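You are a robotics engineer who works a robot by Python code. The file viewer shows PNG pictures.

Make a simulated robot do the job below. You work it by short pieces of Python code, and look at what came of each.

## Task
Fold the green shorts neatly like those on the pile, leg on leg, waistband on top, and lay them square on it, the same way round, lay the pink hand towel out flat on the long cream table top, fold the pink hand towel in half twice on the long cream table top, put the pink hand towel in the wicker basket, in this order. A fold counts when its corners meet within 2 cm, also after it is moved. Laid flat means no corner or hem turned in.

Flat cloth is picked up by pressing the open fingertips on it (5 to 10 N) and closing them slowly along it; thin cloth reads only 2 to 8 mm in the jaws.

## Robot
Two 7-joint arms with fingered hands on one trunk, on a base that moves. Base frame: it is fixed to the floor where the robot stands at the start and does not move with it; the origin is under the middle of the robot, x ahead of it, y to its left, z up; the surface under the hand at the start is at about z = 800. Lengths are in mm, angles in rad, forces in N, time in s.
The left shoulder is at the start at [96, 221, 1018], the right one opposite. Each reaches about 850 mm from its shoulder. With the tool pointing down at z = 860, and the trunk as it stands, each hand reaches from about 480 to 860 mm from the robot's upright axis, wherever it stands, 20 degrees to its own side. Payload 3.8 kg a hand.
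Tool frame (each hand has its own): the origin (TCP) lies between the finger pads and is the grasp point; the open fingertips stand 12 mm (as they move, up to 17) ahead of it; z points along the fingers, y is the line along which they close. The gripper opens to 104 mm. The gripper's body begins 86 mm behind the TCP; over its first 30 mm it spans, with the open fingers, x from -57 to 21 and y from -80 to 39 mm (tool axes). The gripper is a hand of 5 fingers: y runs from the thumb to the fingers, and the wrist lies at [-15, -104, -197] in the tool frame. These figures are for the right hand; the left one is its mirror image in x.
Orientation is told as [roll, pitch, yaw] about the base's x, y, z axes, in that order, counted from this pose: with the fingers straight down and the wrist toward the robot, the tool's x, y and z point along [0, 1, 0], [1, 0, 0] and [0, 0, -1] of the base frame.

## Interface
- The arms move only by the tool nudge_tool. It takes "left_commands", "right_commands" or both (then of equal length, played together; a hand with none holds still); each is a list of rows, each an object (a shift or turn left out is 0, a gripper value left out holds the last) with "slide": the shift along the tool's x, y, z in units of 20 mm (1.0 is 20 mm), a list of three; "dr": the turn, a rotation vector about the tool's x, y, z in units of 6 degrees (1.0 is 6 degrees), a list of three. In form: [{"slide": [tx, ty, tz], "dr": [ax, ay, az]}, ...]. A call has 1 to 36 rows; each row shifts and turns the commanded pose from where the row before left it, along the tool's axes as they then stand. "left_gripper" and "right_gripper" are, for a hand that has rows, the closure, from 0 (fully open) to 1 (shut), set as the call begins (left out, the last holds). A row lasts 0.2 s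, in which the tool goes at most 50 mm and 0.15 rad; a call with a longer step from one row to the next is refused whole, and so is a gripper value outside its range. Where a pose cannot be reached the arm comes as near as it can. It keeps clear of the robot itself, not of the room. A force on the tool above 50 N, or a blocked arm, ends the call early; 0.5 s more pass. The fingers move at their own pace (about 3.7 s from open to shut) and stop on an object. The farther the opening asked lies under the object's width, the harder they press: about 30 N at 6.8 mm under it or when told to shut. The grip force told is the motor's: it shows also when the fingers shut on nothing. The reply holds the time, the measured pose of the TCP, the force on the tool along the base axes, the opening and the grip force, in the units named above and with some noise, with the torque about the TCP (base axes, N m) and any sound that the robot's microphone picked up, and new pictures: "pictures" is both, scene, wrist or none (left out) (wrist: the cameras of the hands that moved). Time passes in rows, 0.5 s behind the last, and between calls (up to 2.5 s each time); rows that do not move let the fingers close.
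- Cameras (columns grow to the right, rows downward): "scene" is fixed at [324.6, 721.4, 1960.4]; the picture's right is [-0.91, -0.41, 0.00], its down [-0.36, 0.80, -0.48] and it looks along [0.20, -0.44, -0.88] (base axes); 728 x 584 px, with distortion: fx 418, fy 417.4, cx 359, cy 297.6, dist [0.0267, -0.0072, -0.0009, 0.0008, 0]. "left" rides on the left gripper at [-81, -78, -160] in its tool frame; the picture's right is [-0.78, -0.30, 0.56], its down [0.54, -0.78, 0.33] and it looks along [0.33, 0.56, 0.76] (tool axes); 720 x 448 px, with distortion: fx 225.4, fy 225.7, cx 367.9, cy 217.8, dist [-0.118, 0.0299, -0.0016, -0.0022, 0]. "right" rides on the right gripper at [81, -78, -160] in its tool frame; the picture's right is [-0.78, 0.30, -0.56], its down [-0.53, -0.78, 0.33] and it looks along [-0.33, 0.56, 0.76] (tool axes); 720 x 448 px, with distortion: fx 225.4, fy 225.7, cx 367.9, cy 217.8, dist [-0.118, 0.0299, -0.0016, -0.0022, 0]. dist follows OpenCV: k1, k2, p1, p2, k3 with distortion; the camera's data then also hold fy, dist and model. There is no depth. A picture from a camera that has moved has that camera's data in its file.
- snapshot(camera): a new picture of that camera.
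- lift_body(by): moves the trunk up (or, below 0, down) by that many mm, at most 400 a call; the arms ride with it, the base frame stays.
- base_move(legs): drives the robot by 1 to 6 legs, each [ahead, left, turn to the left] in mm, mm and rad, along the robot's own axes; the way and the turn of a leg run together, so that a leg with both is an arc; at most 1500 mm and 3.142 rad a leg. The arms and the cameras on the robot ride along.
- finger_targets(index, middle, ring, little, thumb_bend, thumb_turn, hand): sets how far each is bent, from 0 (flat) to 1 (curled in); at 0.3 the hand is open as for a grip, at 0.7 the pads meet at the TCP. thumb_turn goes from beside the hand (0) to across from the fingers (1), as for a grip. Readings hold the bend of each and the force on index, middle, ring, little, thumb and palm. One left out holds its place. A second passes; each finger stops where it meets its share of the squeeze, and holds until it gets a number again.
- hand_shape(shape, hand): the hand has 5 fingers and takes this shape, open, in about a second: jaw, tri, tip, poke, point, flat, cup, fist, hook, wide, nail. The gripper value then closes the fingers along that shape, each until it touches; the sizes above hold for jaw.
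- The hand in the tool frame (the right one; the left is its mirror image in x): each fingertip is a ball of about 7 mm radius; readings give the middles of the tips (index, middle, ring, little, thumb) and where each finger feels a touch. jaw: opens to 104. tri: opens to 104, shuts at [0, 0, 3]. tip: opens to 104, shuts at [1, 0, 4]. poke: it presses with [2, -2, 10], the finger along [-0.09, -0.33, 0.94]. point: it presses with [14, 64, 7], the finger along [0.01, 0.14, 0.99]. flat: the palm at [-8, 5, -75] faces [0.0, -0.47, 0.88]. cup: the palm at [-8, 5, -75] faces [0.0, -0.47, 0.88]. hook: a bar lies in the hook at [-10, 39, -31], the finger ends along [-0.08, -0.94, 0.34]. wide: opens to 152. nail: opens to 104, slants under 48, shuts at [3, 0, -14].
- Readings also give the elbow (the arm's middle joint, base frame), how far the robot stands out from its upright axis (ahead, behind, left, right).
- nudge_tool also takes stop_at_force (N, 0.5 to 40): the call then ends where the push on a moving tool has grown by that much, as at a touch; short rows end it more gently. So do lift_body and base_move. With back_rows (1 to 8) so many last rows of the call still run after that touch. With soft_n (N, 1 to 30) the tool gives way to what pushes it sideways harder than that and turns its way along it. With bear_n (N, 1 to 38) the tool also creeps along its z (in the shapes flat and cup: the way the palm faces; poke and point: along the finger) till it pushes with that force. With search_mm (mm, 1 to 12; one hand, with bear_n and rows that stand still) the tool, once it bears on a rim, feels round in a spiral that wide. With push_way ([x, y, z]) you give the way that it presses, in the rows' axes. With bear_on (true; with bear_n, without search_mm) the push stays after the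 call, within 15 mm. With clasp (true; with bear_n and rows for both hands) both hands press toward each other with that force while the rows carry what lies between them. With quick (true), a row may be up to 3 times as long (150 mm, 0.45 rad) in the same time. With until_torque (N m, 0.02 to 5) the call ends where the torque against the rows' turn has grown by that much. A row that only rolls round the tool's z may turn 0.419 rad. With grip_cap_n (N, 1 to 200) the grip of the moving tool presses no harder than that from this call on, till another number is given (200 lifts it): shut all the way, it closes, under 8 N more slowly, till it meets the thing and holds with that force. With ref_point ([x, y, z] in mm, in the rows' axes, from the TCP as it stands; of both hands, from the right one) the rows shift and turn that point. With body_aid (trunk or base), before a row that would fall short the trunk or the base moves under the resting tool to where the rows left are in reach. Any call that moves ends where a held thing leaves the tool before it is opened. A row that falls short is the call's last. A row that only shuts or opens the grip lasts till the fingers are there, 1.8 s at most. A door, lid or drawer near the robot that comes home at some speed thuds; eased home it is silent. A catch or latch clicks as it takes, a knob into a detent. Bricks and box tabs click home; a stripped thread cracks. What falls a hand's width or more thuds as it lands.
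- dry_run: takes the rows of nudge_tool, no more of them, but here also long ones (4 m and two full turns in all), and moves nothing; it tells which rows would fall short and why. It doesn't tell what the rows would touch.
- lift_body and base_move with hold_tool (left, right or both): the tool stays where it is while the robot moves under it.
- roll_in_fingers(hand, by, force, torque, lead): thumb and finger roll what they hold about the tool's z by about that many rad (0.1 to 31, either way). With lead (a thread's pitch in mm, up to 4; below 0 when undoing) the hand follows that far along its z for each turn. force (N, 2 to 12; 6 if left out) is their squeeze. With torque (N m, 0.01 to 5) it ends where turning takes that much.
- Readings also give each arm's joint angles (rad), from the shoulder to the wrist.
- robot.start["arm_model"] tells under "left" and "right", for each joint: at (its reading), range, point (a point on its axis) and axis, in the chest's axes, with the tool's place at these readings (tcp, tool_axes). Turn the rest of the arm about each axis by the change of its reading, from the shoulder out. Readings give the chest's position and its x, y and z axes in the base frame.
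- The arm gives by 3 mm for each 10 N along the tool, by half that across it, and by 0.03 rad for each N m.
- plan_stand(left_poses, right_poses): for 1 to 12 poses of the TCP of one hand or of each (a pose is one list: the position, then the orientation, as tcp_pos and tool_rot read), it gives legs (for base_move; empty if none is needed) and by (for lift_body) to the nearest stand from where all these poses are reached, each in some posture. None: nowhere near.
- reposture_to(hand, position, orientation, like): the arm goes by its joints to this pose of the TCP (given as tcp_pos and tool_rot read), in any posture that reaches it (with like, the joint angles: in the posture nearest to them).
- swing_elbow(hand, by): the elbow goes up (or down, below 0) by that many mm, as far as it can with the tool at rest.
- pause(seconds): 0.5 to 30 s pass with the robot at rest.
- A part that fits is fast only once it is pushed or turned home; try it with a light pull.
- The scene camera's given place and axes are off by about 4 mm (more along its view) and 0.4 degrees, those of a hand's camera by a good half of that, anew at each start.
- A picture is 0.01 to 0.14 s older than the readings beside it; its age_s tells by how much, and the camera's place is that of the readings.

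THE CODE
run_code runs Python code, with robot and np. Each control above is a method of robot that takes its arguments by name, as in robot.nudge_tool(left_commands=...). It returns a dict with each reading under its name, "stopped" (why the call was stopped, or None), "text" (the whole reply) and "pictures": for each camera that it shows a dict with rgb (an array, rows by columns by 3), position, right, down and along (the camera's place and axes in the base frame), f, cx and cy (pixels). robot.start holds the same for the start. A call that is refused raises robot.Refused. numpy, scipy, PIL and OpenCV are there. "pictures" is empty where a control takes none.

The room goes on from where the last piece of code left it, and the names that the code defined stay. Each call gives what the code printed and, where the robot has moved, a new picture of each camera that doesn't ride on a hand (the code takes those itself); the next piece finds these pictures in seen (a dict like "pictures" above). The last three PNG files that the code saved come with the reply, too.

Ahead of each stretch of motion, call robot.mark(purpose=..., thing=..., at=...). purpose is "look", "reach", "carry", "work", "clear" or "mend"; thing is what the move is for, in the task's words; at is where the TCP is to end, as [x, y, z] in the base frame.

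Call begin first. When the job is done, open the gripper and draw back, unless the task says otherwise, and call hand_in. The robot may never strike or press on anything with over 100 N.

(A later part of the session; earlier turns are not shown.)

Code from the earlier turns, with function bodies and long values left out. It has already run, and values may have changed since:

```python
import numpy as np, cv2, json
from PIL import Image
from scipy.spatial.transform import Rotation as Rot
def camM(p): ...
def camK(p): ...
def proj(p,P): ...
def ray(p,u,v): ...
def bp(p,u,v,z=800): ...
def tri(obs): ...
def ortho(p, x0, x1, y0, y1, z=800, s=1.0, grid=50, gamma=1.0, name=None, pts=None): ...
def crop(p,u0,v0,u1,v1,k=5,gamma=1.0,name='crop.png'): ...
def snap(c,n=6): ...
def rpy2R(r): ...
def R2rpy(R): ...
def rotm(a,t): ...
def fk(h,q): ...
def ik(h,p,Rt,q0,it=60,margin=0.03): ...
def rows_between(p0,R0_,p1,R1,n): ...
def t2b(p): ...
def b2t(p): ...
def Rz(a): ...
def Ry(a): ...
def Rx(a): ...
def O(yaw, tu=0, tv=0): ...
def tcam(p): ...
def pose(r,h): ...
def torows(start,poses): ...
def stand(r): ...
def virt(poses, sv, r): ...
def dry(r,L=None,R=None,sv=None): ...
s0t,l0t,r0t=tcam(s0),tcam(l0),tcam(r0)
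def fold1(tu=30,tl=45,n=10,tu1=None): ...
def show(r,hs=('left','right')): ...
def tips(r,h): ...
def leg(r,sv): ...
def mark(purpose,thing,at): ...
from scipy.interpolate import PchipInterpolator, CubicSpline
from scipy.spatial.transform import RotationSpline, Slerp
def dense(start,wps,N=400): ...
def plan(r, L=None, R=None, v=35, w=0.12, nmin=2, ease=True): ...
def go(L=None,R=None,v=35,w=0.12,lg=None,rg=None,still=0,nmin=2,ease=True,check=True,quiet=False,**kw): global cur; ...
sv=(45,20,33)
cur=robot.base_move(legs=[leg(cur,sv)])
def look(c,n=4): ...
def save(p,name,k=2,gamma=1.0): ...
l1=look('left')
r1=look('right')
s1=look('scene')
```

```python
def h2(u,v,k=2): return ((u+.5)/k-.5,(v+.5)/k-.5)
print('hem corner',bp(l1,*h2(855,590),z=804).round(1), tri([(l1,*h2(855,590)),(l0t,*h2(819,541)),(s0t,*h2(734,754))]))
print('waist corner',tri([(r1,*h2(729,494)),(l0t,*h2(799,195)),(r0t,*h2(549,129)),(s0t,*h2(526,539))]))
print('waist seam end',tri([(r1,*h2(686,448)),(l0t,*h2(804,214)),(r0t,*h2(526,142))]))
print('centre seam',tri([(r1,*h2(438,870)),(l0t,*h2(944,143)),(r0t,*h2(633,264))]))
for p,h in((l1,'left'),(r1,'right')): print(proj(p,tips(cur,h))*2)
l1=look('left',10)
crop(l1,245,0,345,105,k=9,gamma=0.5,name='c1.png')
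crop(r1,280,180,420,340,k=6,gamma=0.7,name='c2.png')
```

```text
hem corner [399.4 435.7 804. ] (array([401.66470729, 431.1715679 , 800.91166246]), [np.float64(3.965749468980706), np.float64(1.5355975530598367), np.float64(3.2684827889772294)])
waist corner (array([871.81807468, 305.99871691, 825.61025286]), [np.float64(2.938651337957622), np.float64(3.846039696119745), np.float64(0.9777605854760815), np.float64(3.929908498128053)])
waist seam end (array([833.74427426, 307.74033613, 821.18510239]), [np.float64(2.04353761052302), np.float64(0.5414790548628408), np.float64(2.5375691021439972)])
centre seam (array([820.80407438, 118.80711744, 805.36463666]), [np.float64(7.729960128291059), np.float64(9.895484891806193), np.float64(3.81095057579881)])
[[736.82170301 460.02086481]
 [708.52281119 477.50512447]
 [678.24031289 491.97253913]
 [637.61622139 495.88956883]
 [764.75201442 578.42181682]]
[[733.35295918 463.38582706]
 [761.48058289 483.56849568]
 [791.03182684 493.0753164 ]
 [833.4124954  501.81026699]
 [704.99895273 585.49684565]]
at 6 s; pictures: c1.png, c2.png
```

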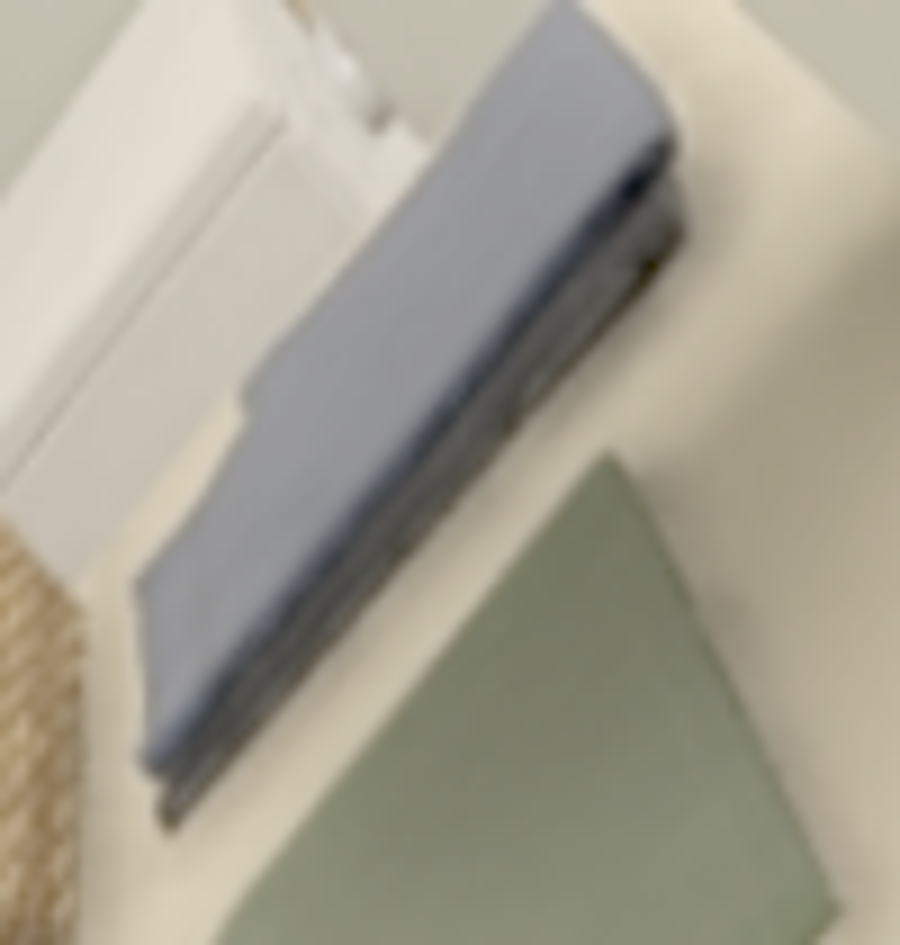

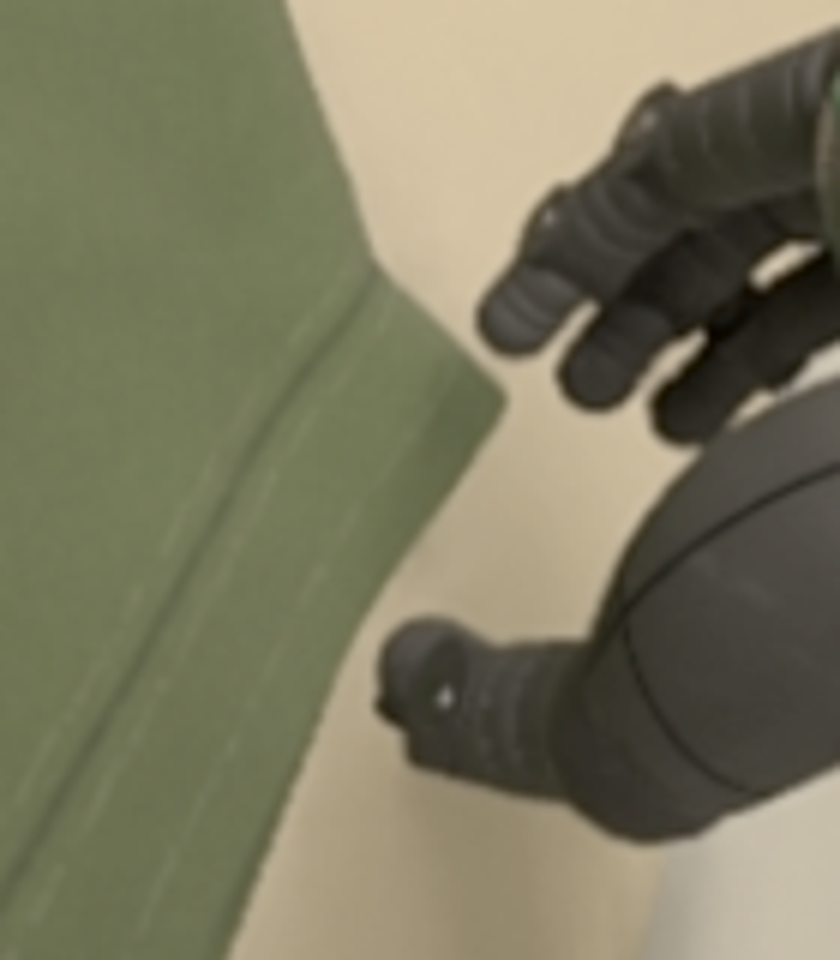

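```python
mark('reach','green shorts',[418,400,814])
go(L=[([418,400,821],O(-90))],R=[([848,286,824],O(90,25))],v=14,quiet=True)
show(cur)
cur=robot.nudge_tool(left_commands=[{}]*7,right_commands=[{}]*7,bear_n=7); show(cur)
for h in('left','right'): print(h,tips(cur,h).round(1))
l2=look('left',2); r2=look('right',2)
crop(l2,300,170,460,340,k=5,gamma=0.7,name='c1.png')
crop(r2,280,180,440,350,k=5,gamma=0.7,name='c2.png')
```

```text
t 7.6 stopped None stand [43.4 14.6 32.8] chest z 1030.0
  left p [417.5 400.5 821. ] z [-0.01 -0.   -1.  ] y [-0. -1.  0.] F [ 0.2 -0.2  0.1] w 41.7 g 0.1 ff [0.0, 0.0, 0.0, 0.0, 0.1, 0.1] elb [ 105.  532. 1007.]
  right p [848.2 285.8 824.2] z [ 0.42 -0.   -0.91] y [ 0.  1. -0.] F [-0.4 -0.3 -0.1] w 41.0 g 0.0 ff [0.0, 0.0, 0.0, 0.1, 0.1, 0.1] elb [ 524.  -28. 1005.]
  > left joints allow a turn about the tool's z of: [1.745, -4.014]
  > right joints allow a turn about the tool's z of: [0.349, 0.0]
t 9.5 stopped None stand [43.4 14.6 32.8] chest z 1030.3
  left p [417.  399.2 814.1] z [-0. -0. -1.] y [-0. -1.  0.] F [1.2 1.6 7.7] w 42.1 g 0.1 ff [0.0, 0.0, 0.1, 0.0, 0.0, 0.0] elb [ 105.  532. 1003.]
  right p [851.1 286.5 818.1] z [ 0.43  0.01 -0.9 ] y [-0.    1.    0.01] F [-3.2 -0.6  7. ] w 40.6 g 0.1 ff [0.4, 0.0, 0.0, 0.1, 0.0, 0.1] elb [ 520.  -18. 1001.]
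  > left_mean force: [0.57, 0.41, 4.25]
  > right_mean force: [-1.86, 0.17, 3.51]
  > right_touch: [[10.2, 28.5, 11.9], -, -, -, -]
  > left joints allow a turn about the tool's z of: [1.745, -4.014]
  > right joints allow a turn about the tool's z of: [0.349, 0.0]
left [[411.4 371.6 811.2]
 [428.4 371.3 809.8]
 [444.2 371.6 814.3]
 [459.8 368.  825.6]
 [417.  427.8 811.4]]
right [[846.7 313.6 812. ]
 [862.7 313.3 819.9]
 [875.2 315.8 829.6]
 [884.8 316.7 847.9]
 [852.5 257.3 815.8]]
at 10 s; pictures: scene, c1.png, c2.png
```

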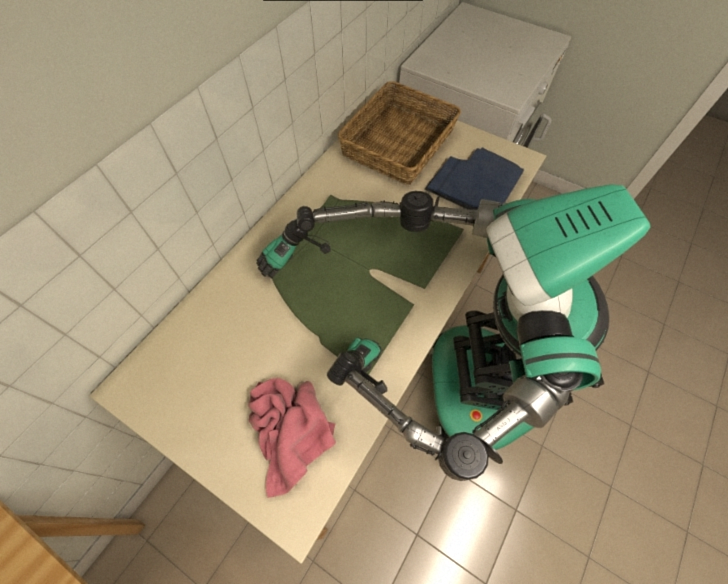

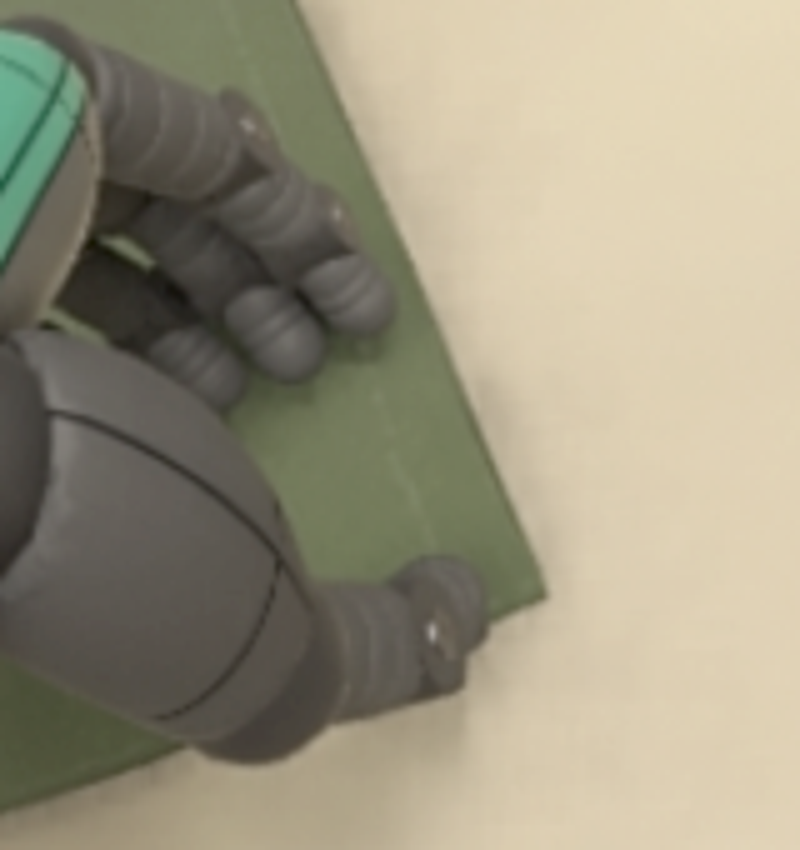

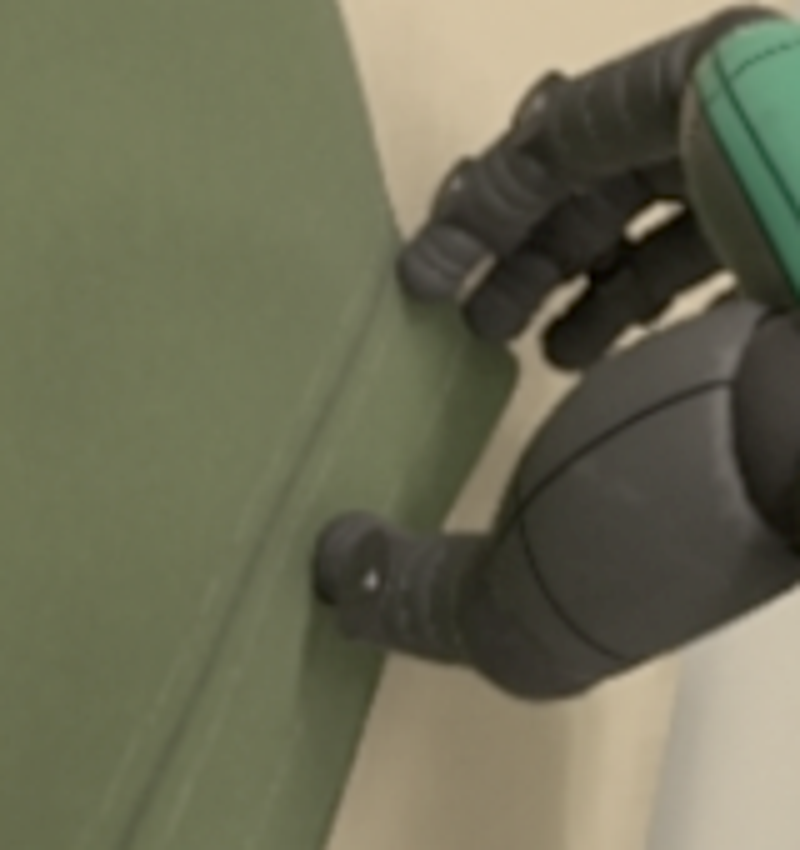

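```python
mark('work','green shorts',[418,400,814])
cur=robot.nudge_tool(left_commands=[{}]*10,right_commands=[{}]*10,bear_n=7,left_gripper=1,right_gripper=1); show(cur)
for h in('left','right'): print(h,tips(cur,h).round(1))
def hands(k=5,g=0.7,n=2,hs=('left','right')):
    global lc,rc
    ims=[]
    if 'left' in hs: lc=look('left',n); ims.append(lc['rgb'][170:350,300:460])
    if 'right' in hs: rc=look('right',n); ims.append(rc['rgb'][170:350,280:440])
    im=np.hstack(ims); im=(255*(im/255.)**g).astype(np.uint8)
    Image.fromarray(im).resize((im.shape[1]*k,im.shape[0]*k),Image.BICUBIC).save('hands.png')
hands()
```

```text
t 13.7 stopped None stand [43.4 14.6 32.8] chest z 1030.2
  left p [418.4 399.3 815.7] z [ 0. -0. -1.] y [-0. -1.  0.] F [ 3.  -0.6  7.2] w 0.0 g 29.6 ff [0.1, 0.0, 0.1, 0.0, 0.0, 0.0] elb [ 106.  532. 1004.]
  right p [851.6 287.  819.7] z [ 0.43  0.   -0.9 ] y [0.   1.   0.01] F [0.  1.2 7.1] w 0.0 g 29.5 ff [0.0, 0.1, 0.1, 0.0, 0.0, 0.0] elb [ 520.  -19. 1002.]
  > left_mean force: [2.2, -0.82, 7.27]
  > right_mean force: [0.46, 1.14, 8.07]
  > left joints allow a turn about the tool's z of: [1.745, -4.014]
  > right joints allow a turn about the tool's z of: [0.349, 0.0]
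left [[411.9 391.4 810.3]
 [425.5 393.1 810.4]
 [447.1 397.9 815.1]
 [460.5 397.5 827.9]
 [417.3 405.6 812.2]]
right [[846.7 296.1 812.7]
 [861.7 284.6 821.8]
 [877.7 286.7 831.6]
 [886.1 288.8 848.5]
 [851.6 293.8 818.8]]
at 15 s; pictures: scene, hands.png
```

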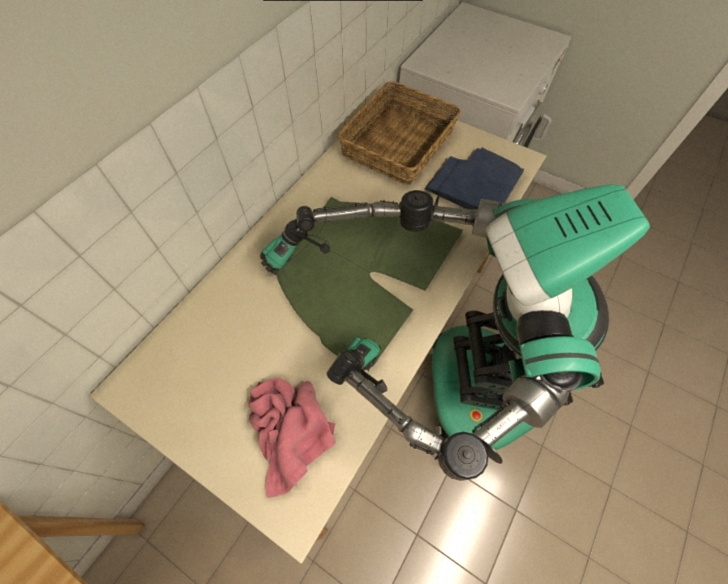

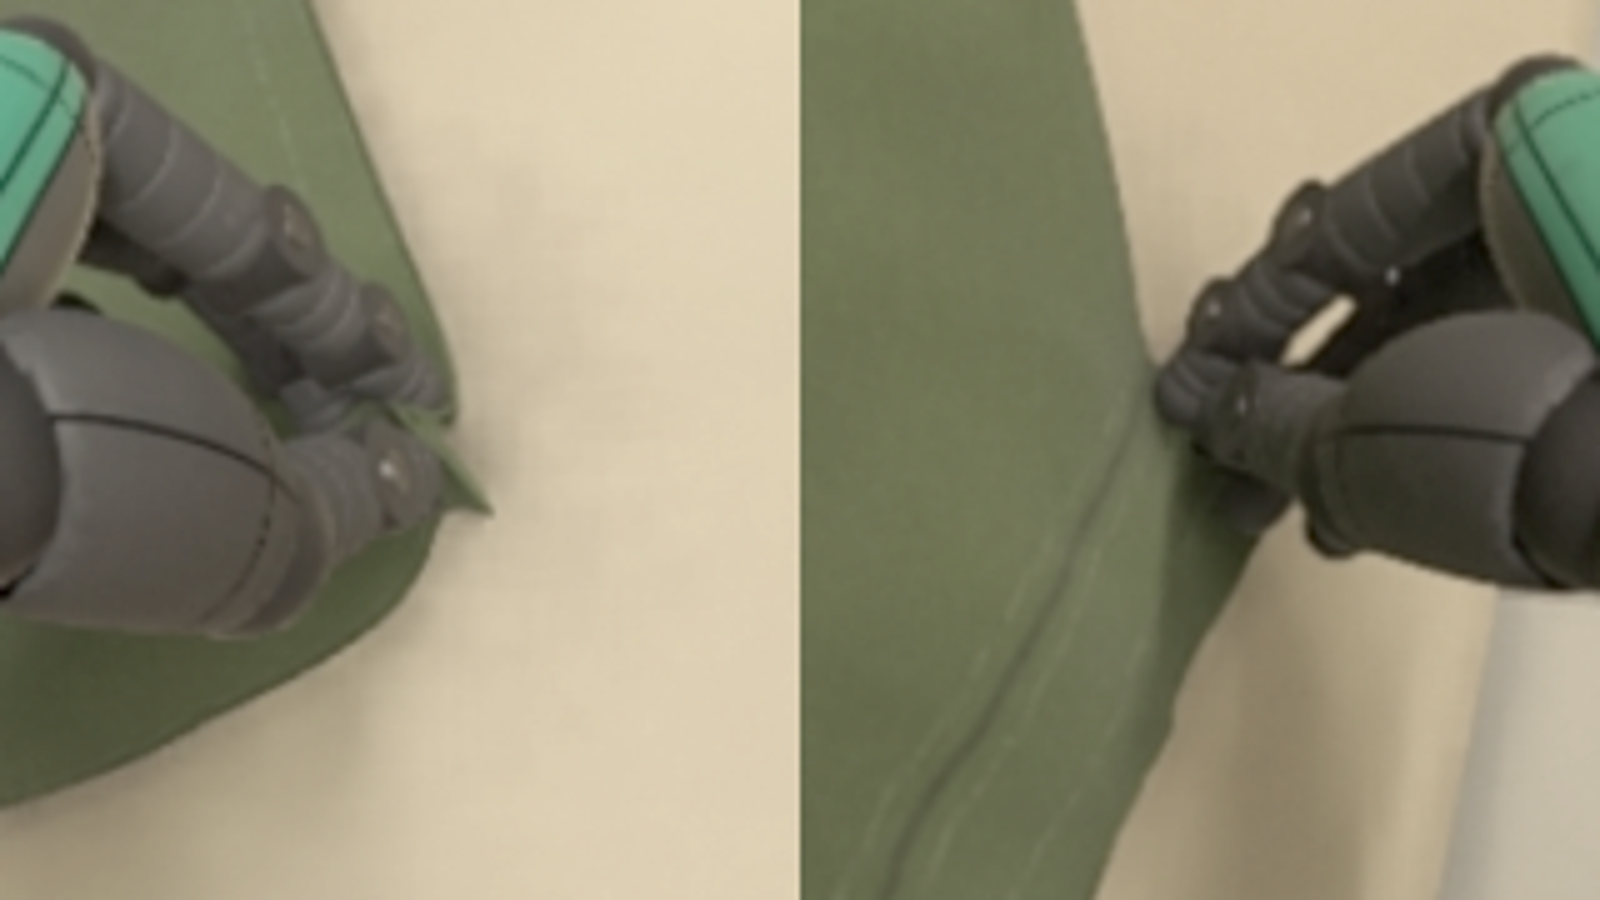

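```python
show(cur)
lc=look('left',4); rc=look('right',4); sc=look('scene',6)
save(rc,'r.png',gamma=0.8)
crop(rc,320,215,410,305,k=10,gamma=0.55,name='c1.png')
ortho(sc,350,950,-280,520,z=804,s=1.5,name='o1.png')
print(cur['right_fingertips'],cur['right_bend'],cur['left_fingertips'],cur['left_bend'])
```

```text
t 13.7 stopped None stand [43.4 14.6 32.8] chest z 1030.2
  left p [418.4 399.3 815.7] z [ 0. -0. -1.] y [-0. -1.  0.] F [ 3.  -0.6  7.2] w 0.0 g 29.6 ff [0.1, 0.0, 0.1, 0.0, 0.0, 0.0] elb [ 106.  532. 1004.]
  right p [851.6 287.  819.7] z [ 0.43  0.   -0.9 ] y [0.   1.   0.01] F [0.  1.2 7.1] w 0.0 g 29.5 ff [0.0, 0.1, 0.1, 0.0, 0.0, 0.0] elb [ 520.  -19. 1002.]
  > left_mean force: [2.2, -0.82, 7.27]
  > right_mean force: [0.46, 1.14, 8.07]
  > left joints allow a turn about the tool's z of: [1.745, -4.014]
  > right joints allow a turn about the tool's z of: [0.349, 0.0]
[[7.5, 9.0, 4.2], [-10.0, -2.4, 2.4], [-28.6, -0.2, 0.4], [-43.5, 2.0, -11.3], [0.4, 6.8, 0.8]] [0.68, 0.72, 0.72, 0.72, 0.7, 1.0] [[-6.6, 7.9, 5.4], [7.0, 6.2, 5.3], [28.6, 1.4, 0.7], [42.1, 1.8, -12.1], [-1.2, -6.3, 3.5]] [0.67, 0.7, 0.71, 0.72, 0.7, 1.0]
at 23 s; pictures: r.png, c1.png, o1.png
```

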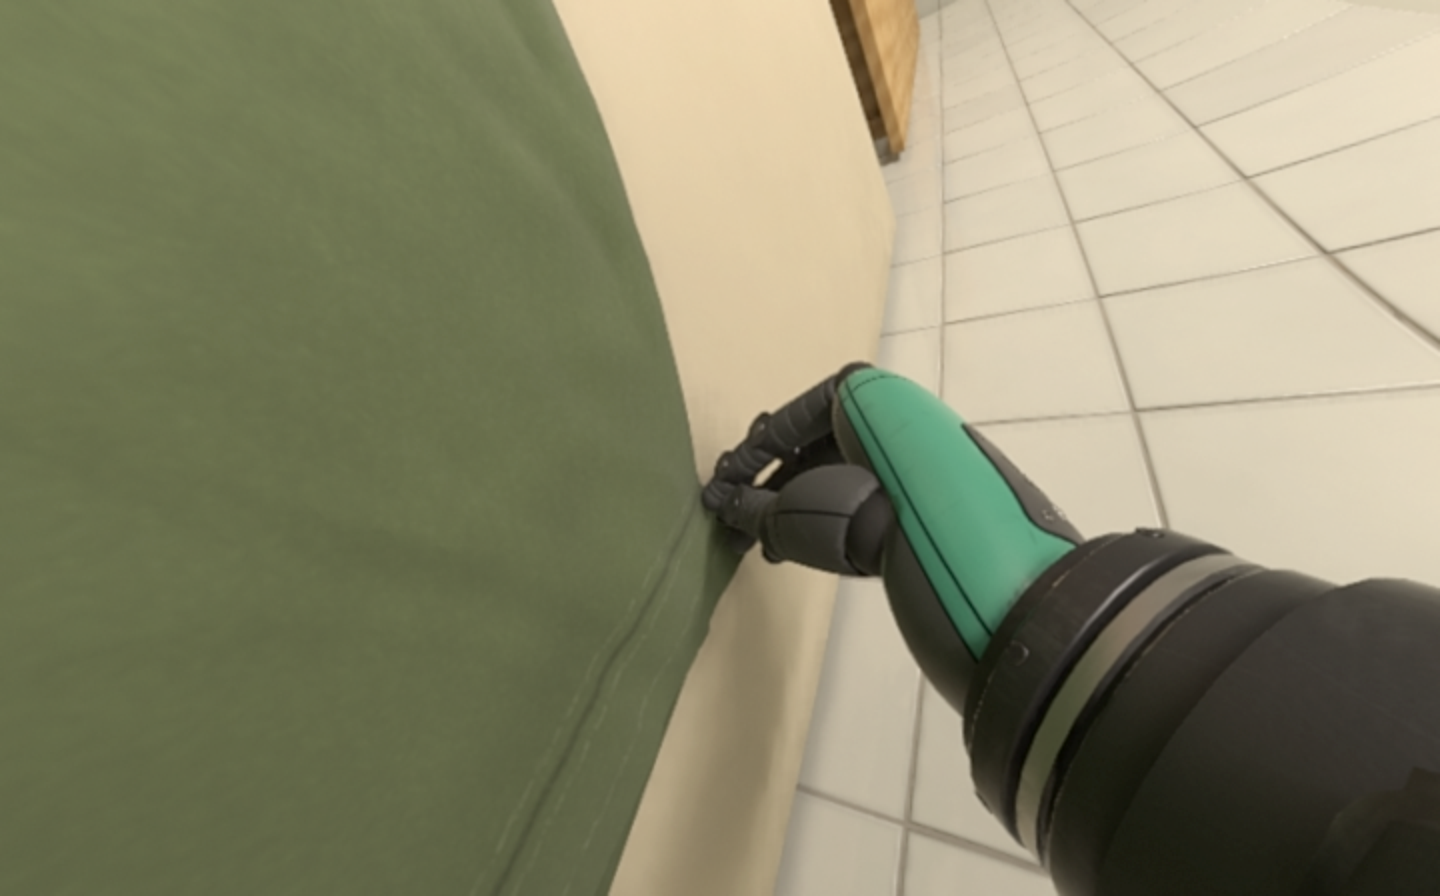

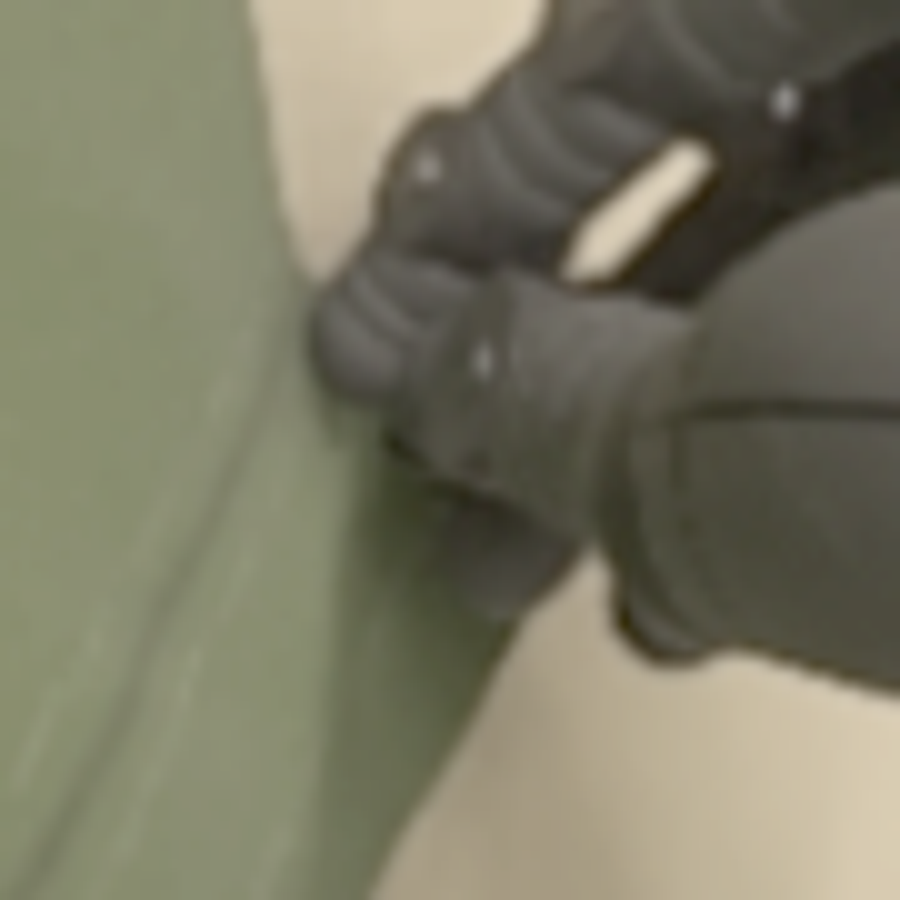

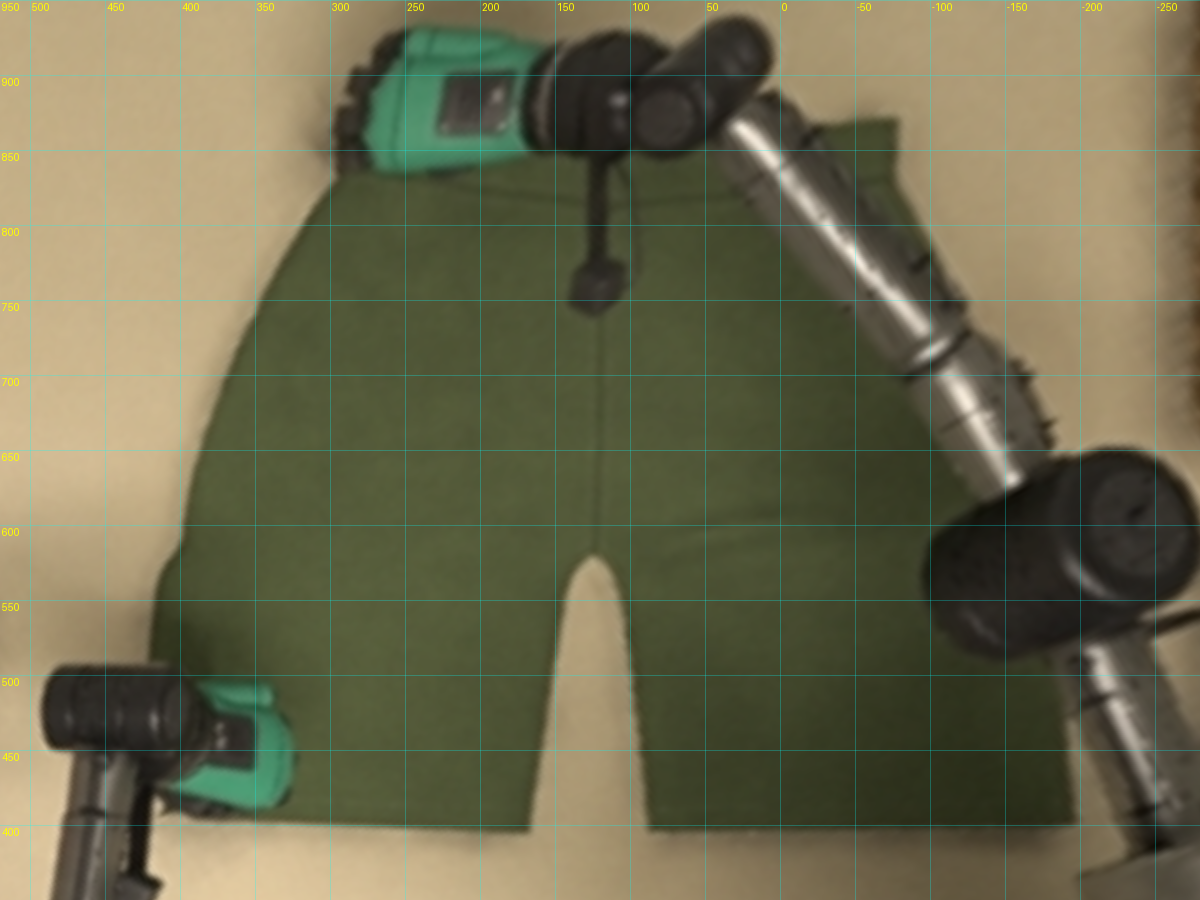

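```python
mark('work','green shorts',[420,385,870])
go(L=[([420,385,872],O(-90,0,-2))],R=[([848,275,862],O(90,25,-2))],v=15)
hands()
print(cur['right_fingertips'],cur['left_fingertips'])
```

```text
t 25.9 stopped None stand [43.4 14.6 32.8] chest z 1030.0
  left p [419.6 385.4 868. ] z [-0.   -0.03 -1.  ] y [-0.   -1.    0.03] F [ 0.5 -0.6 -0.4] w 0.0 g 29.9 ff [0.0, 0.0, 0.0, 0.1, 0.0, 0.0] elb [ 110.  530. 1018.]
  right p [849.3 274.2 855.2] z [ 0.42 -0.03 -0.91] y [-0.    1.   -0.04] F [-0.2  0.2 -0.2] w 0.0 g 2.8 ff [0.1, 0.0, 0.1, 0.0, 0.1, 0.0] elb [ 525.  -30. 1020.]
  > left joints allow a turn about the tool's z of: [1.745, -4.363]
  > right joints allow a turn about the tool's z of: [2.094, 0.0]
[[8.1, 8.8, 5.6], [-10.4, -0.8, 3.8], [-27.4, 1.9, -0.3], [-42.7, 5.4, -11.4], [1.3, 0.2, 0.6]] [[-6.6, 7.9, 5.4], [7.0, 6.2, 5.3], [27.8, 0.5, -0.4], [42.1, 1.8, -12.1], [-1.2, -6.3, 3.5]]
at 26 s; pictures: scene, hands.png
```

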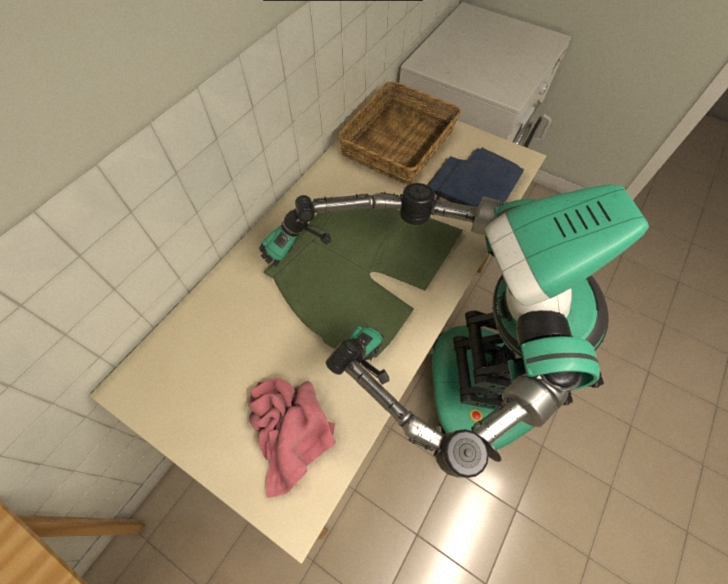

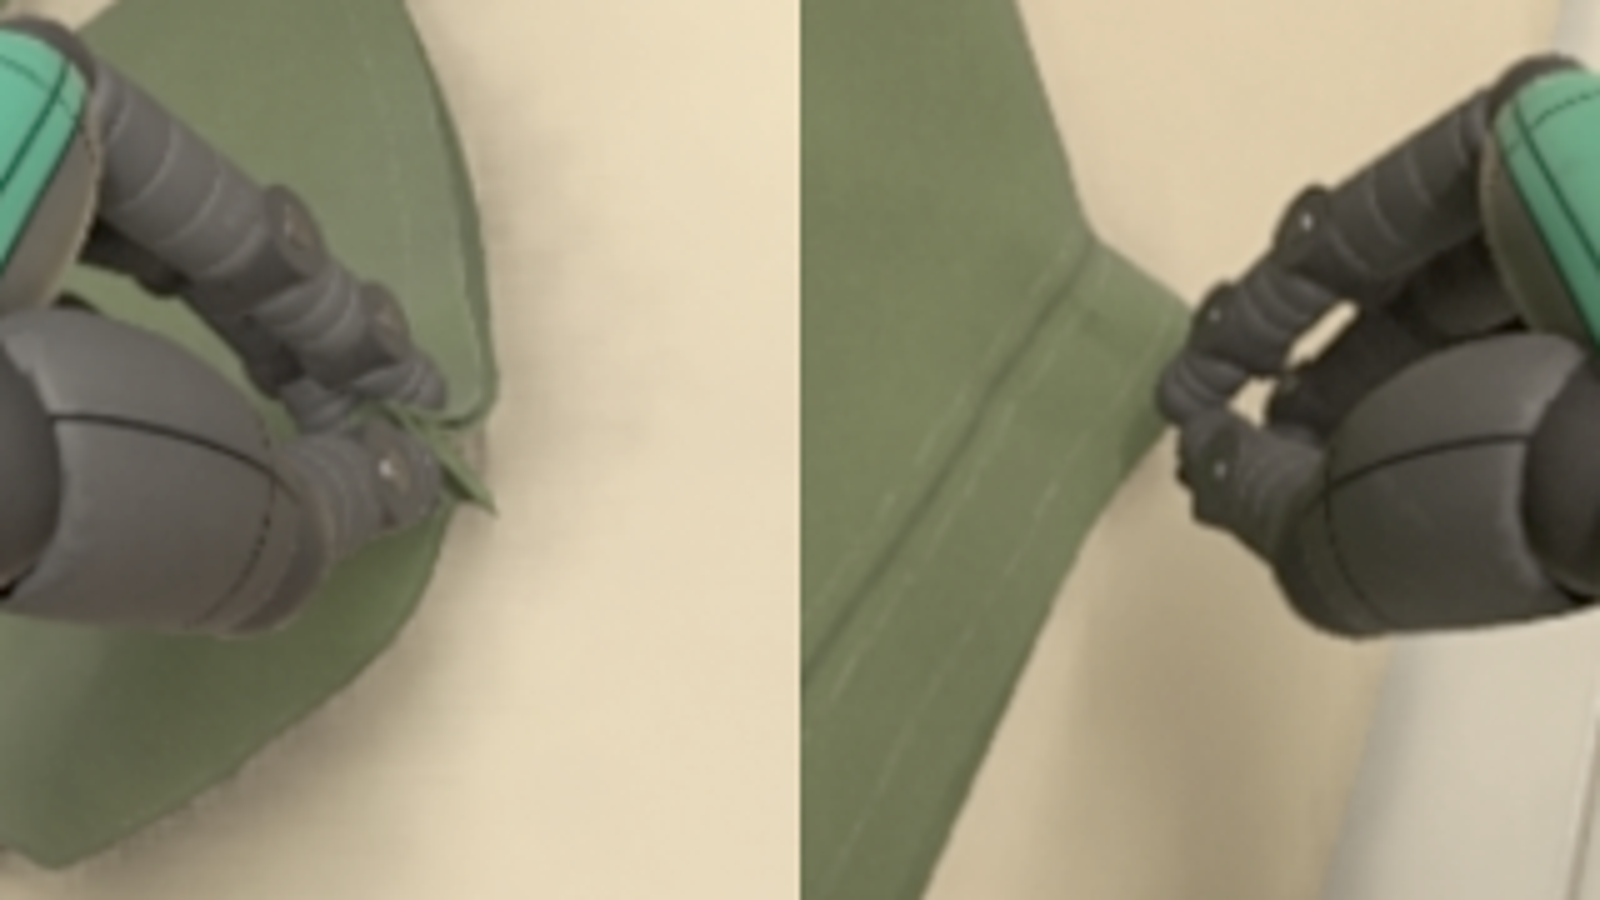

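```python
sc=look('scene',4)
for z in (815,821,826): print(z,bp(rc,337.6,216.8,z).round(1))
def O2(yaw,t,roll=0):
    # yaw, then tilt t about the closing axis (fingers lean to the tool's -x for t>0), then pitch about tool x
    return O(yaw)@Ry(-t)@Rx(roll)
print(O2(90,25)[:,2],O(90,25)[:,2])
for yaw in (90,80,72,65):
    for t in (5,10,15,20):
        print(yaw,t,dry(cur,R=[([846,296,850],O2(yaw,t)),([846,296,812],O2(yaw,t))])[:90])
ortho(sc,760,930,200,380,z=820,s=5,grid=20,gamma=0.7,name='o1.png')
```

```text
815 [833.9 312.  815. ]
821 [829.  307.6 821. ]
826 [824.9 304.  826. ]
[ 4.22618262e-01 -9.38401050e-17 -9.06307787e-01] [ 0.42261826  0.         -0.90630779]
90 5 right hand would fall short: row 1, 2 (row 1: the arm is stretched; short by 18.0 mm and 0
90 10 right hand would fall short: row 1, 2 (row 1: the arm is stretched; short by 17.0 mm and 0
90 15 right hand would fall short: row 1, 2 (row 1: the arm is stretched; short by 14.0 mm and 0
90 20 right hand would fall short: row 1 (row 1: the arm is stretched; short by 6.0 mm and 0.017
80 5 right hand would fall short: row 1, 2 (row 1: the arm is stretched; short by 17.0 mm and 0
80 10 right hand would fall short: row 1, 2 (row 1: the arm is stretched; short by 15.0 mm and 0
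80 15 right hand would fall short: row 1, 2 (row 1: the arm is stretched; short by 10.0 mm and 0
80 20 every row is in reach
72 5 right hand would fall short: row 1, 2 (row 1: the arm is stretched; short by 16.0 mm and 0
72 10 right hand would fall short: row 1, 2 (row 1: the arm is stretched; short by 12.0 mm and 0
72 15 every row is in reach
72 20 every row is in reach
65 5 right hand would fall short: row 1, 2 (row 1: the arm is stretched; short by 13.0 mm and 0
65 10 right hand would fall short: row 1, 2 (row 1: the arm is stretched; short by 7.0 mm and 0.
65 15 every row is in reach
65 20 every row is in reach
at 26 s; pictures: scene, o1.png
```

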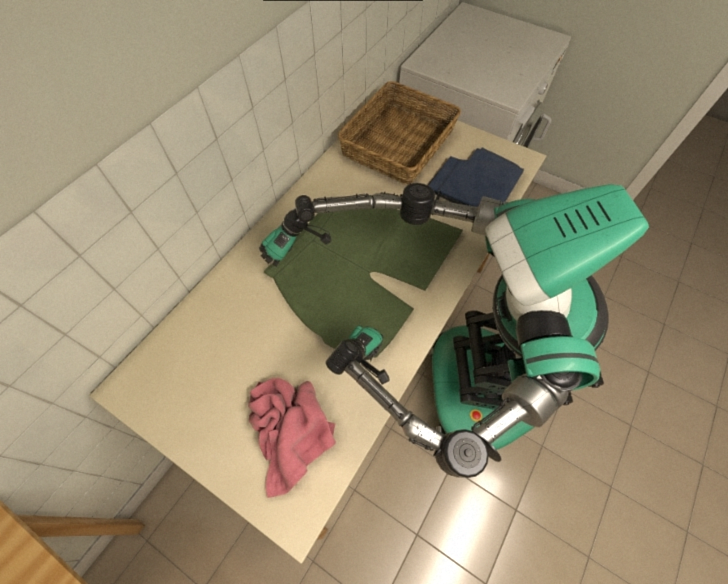

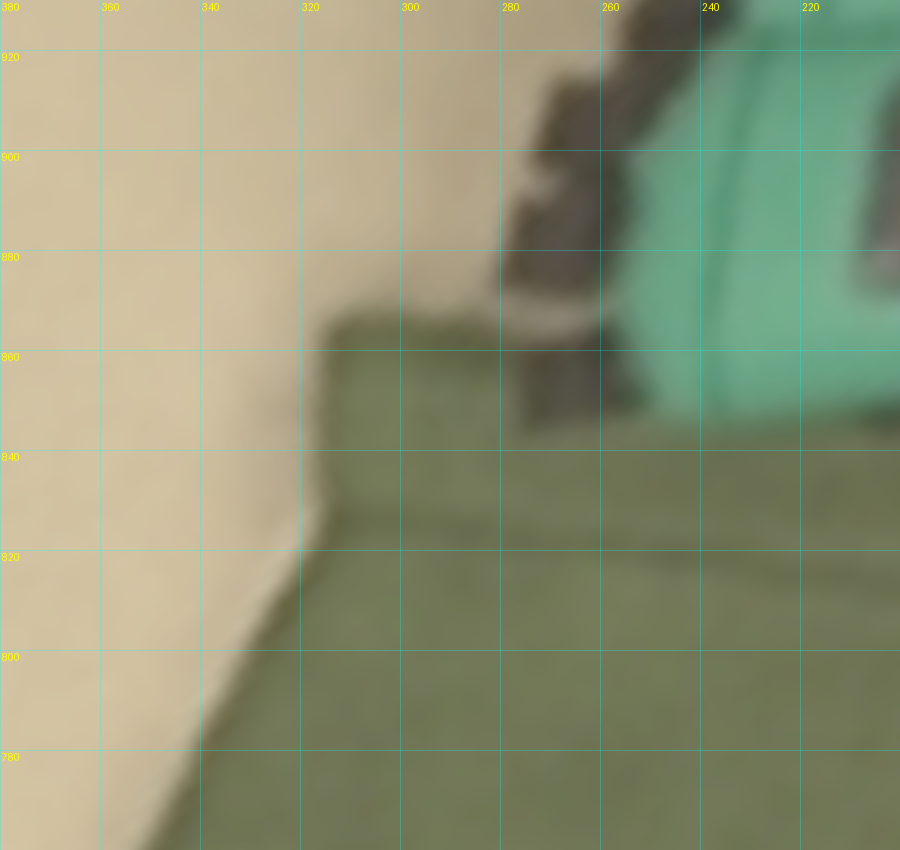

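```python
mark('mend','green shorts',[840,298,815])
Rw=O2(74,18)
go(R=[([840,296,852],Rw),([840,298,822],Rw)],v=8,w=0.05,rg=0.44,quiet=True)
show(cur,['right']); print(tips(cur,'right').round(1))
cur=robot.nudge_tool(right_commands=[{}]*8,bear_n=7); show(cur,['right']); print(tips(cur,'right').round(1))
hands(k=6,hs=('right',))
```

```text
t 28.6 stopped None stand [43.4 14.6 32.8] chest z 1030.0
  right p [839.8 298.3 821.9] z [ 0.3  -0.09 -0.95] y [ 0.27  0.96 -0.01] F [-0.4 -0.1 -0.2] w 57.3 g 0.0 ff [0.0, 0.0, 0.1, 0.0, 0.0, 0.0] elb [ 513.    2. 1011.]
  > right joints allow a turn about the tool's z of: [1.571, 0.0]
[[845.7 334.9 816.2]
 [860.7 330.2 820.6]
 [876.  326.3 829.8]
 [885.7 326.4 846.1]
 [830.3 262.6 819.5]]
t 30.4 stopped None stand [43.4 14.6 32.8] chest z 1030.1
  right p [842.3 297.4 817.6] z [ 0.3  -0.08 -0.95] y [0.27 0.96 0.  ] F [-1.4  0.3  7.7] w 59.7 g 0.0 ff [6.6, 0.1, 0.0, 0.1, 0.0, 0.0] elb [ 512.    3. 1008.]
  > left_mean force: [0.43, -0.42, -0.42]
  > right_mean force: [-1.16, 0.2, 4.49]
  > right_touch: [[9.8, 37.9, 12.1], -, -, -, -]
  > right joints allow a turn about the tool's z of: [1.396, 0.0]
[[848.3 334.1 812.1]
 [863.2 329.3 816.7]
 [878.5 325.3 825.9]
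 [888.1 325.3 842.2]
 [832.5 261.  814.3]]
at 30 s; pictures: scene, hands.png
```

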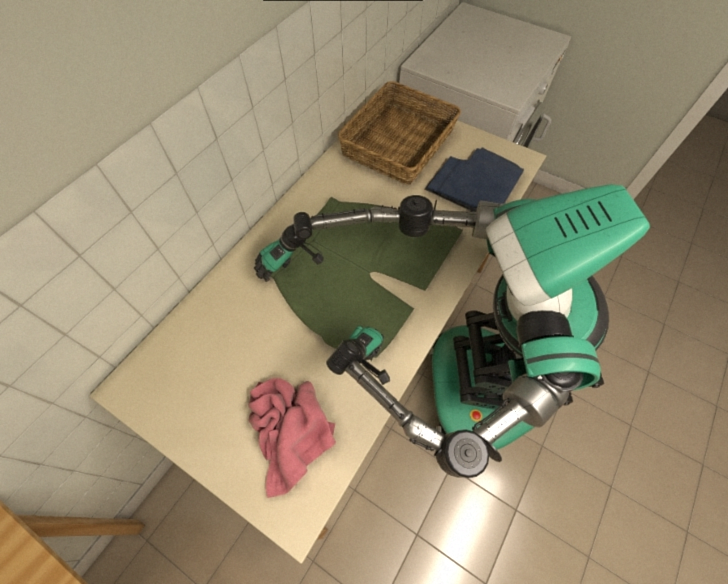

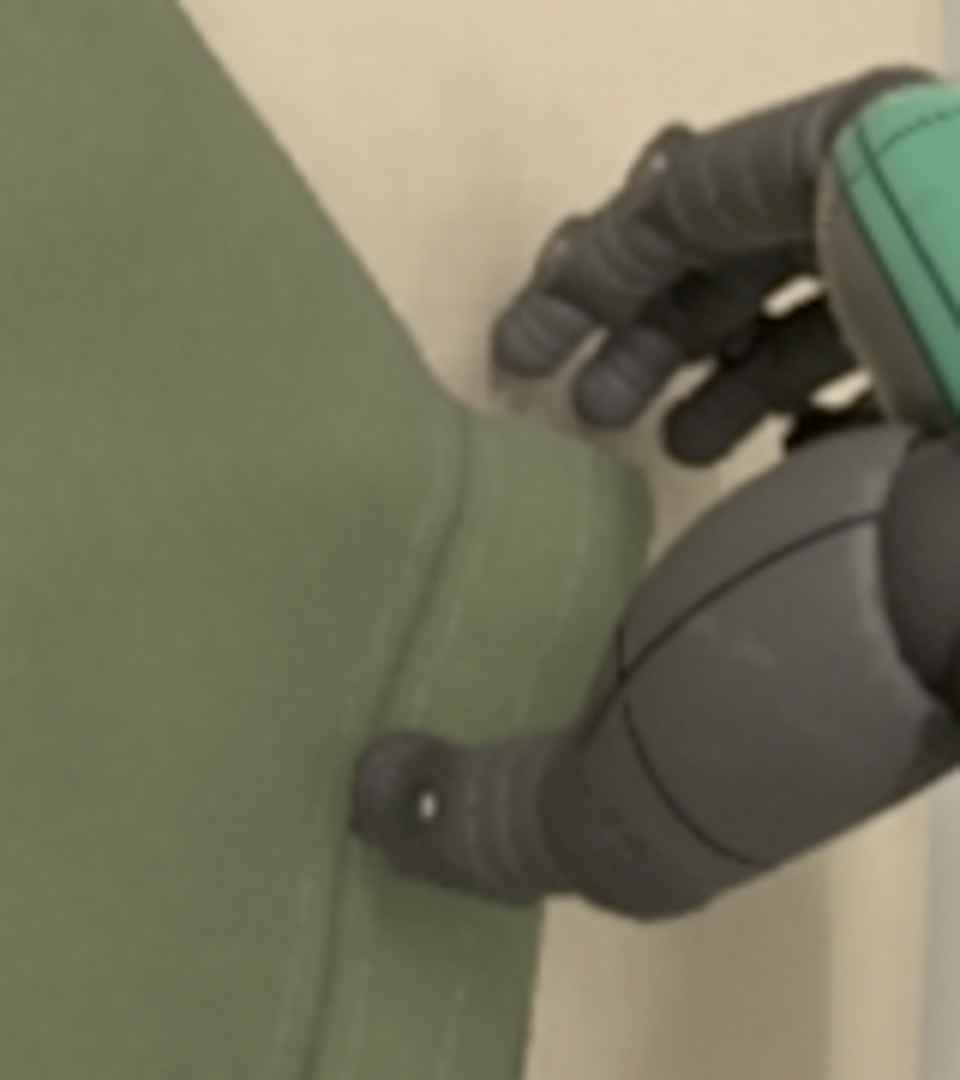

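```python
cur=robot.nudge_tool(right_commands=[dict(slide=[0,-0.07,0])]*10+[{}]*2,bear_n=5,right_gripper=1); show(cur,['right']); print(tips(cur,'right').round(1),cur['right_fingertips'])
hands(k=6,hs=('right',))
```

```text
t 33.3 stopped None stand [43.4 14.6 32.8] chest z 1030.0
  right p [838.1 284.4 818.7] z [ 0.3  -0.09 -0.95] y [ 0.27  0.96 -0.  ] F [0.  1.8 6.2] w 0.0 g 0.1 ff [4.2, 0.1, 0.1, 0.0, 0.0, 0.1] elb [ 523.  -27. 1006.]
  > left_mean force: [0.68, -0.54, -0.46]
  > right_mean force: [-0.47, 1.3, 6.02]
  > right_touch: [[10.7, 11.1, 13.3], -, -, -, -]
  > right joints allow a turn about the tool's z of: [1.571, 0.0]
[[837.  294.2 811.5]
 [850.  283.1 816.8]
 [863.5 276.  827.8]
 [873.1 276.2 843.2]
 [835.4 270.7 814.5]] [[5.8, 9.1, 5.7], [-10.6, 2.0, 5.5], [-28.3, -1.2, -0.3], [-41.8, 1.6, -12.1], [0.2, -13.9, 4.4]]
at 34 s; pictures: scene, hands.png
```

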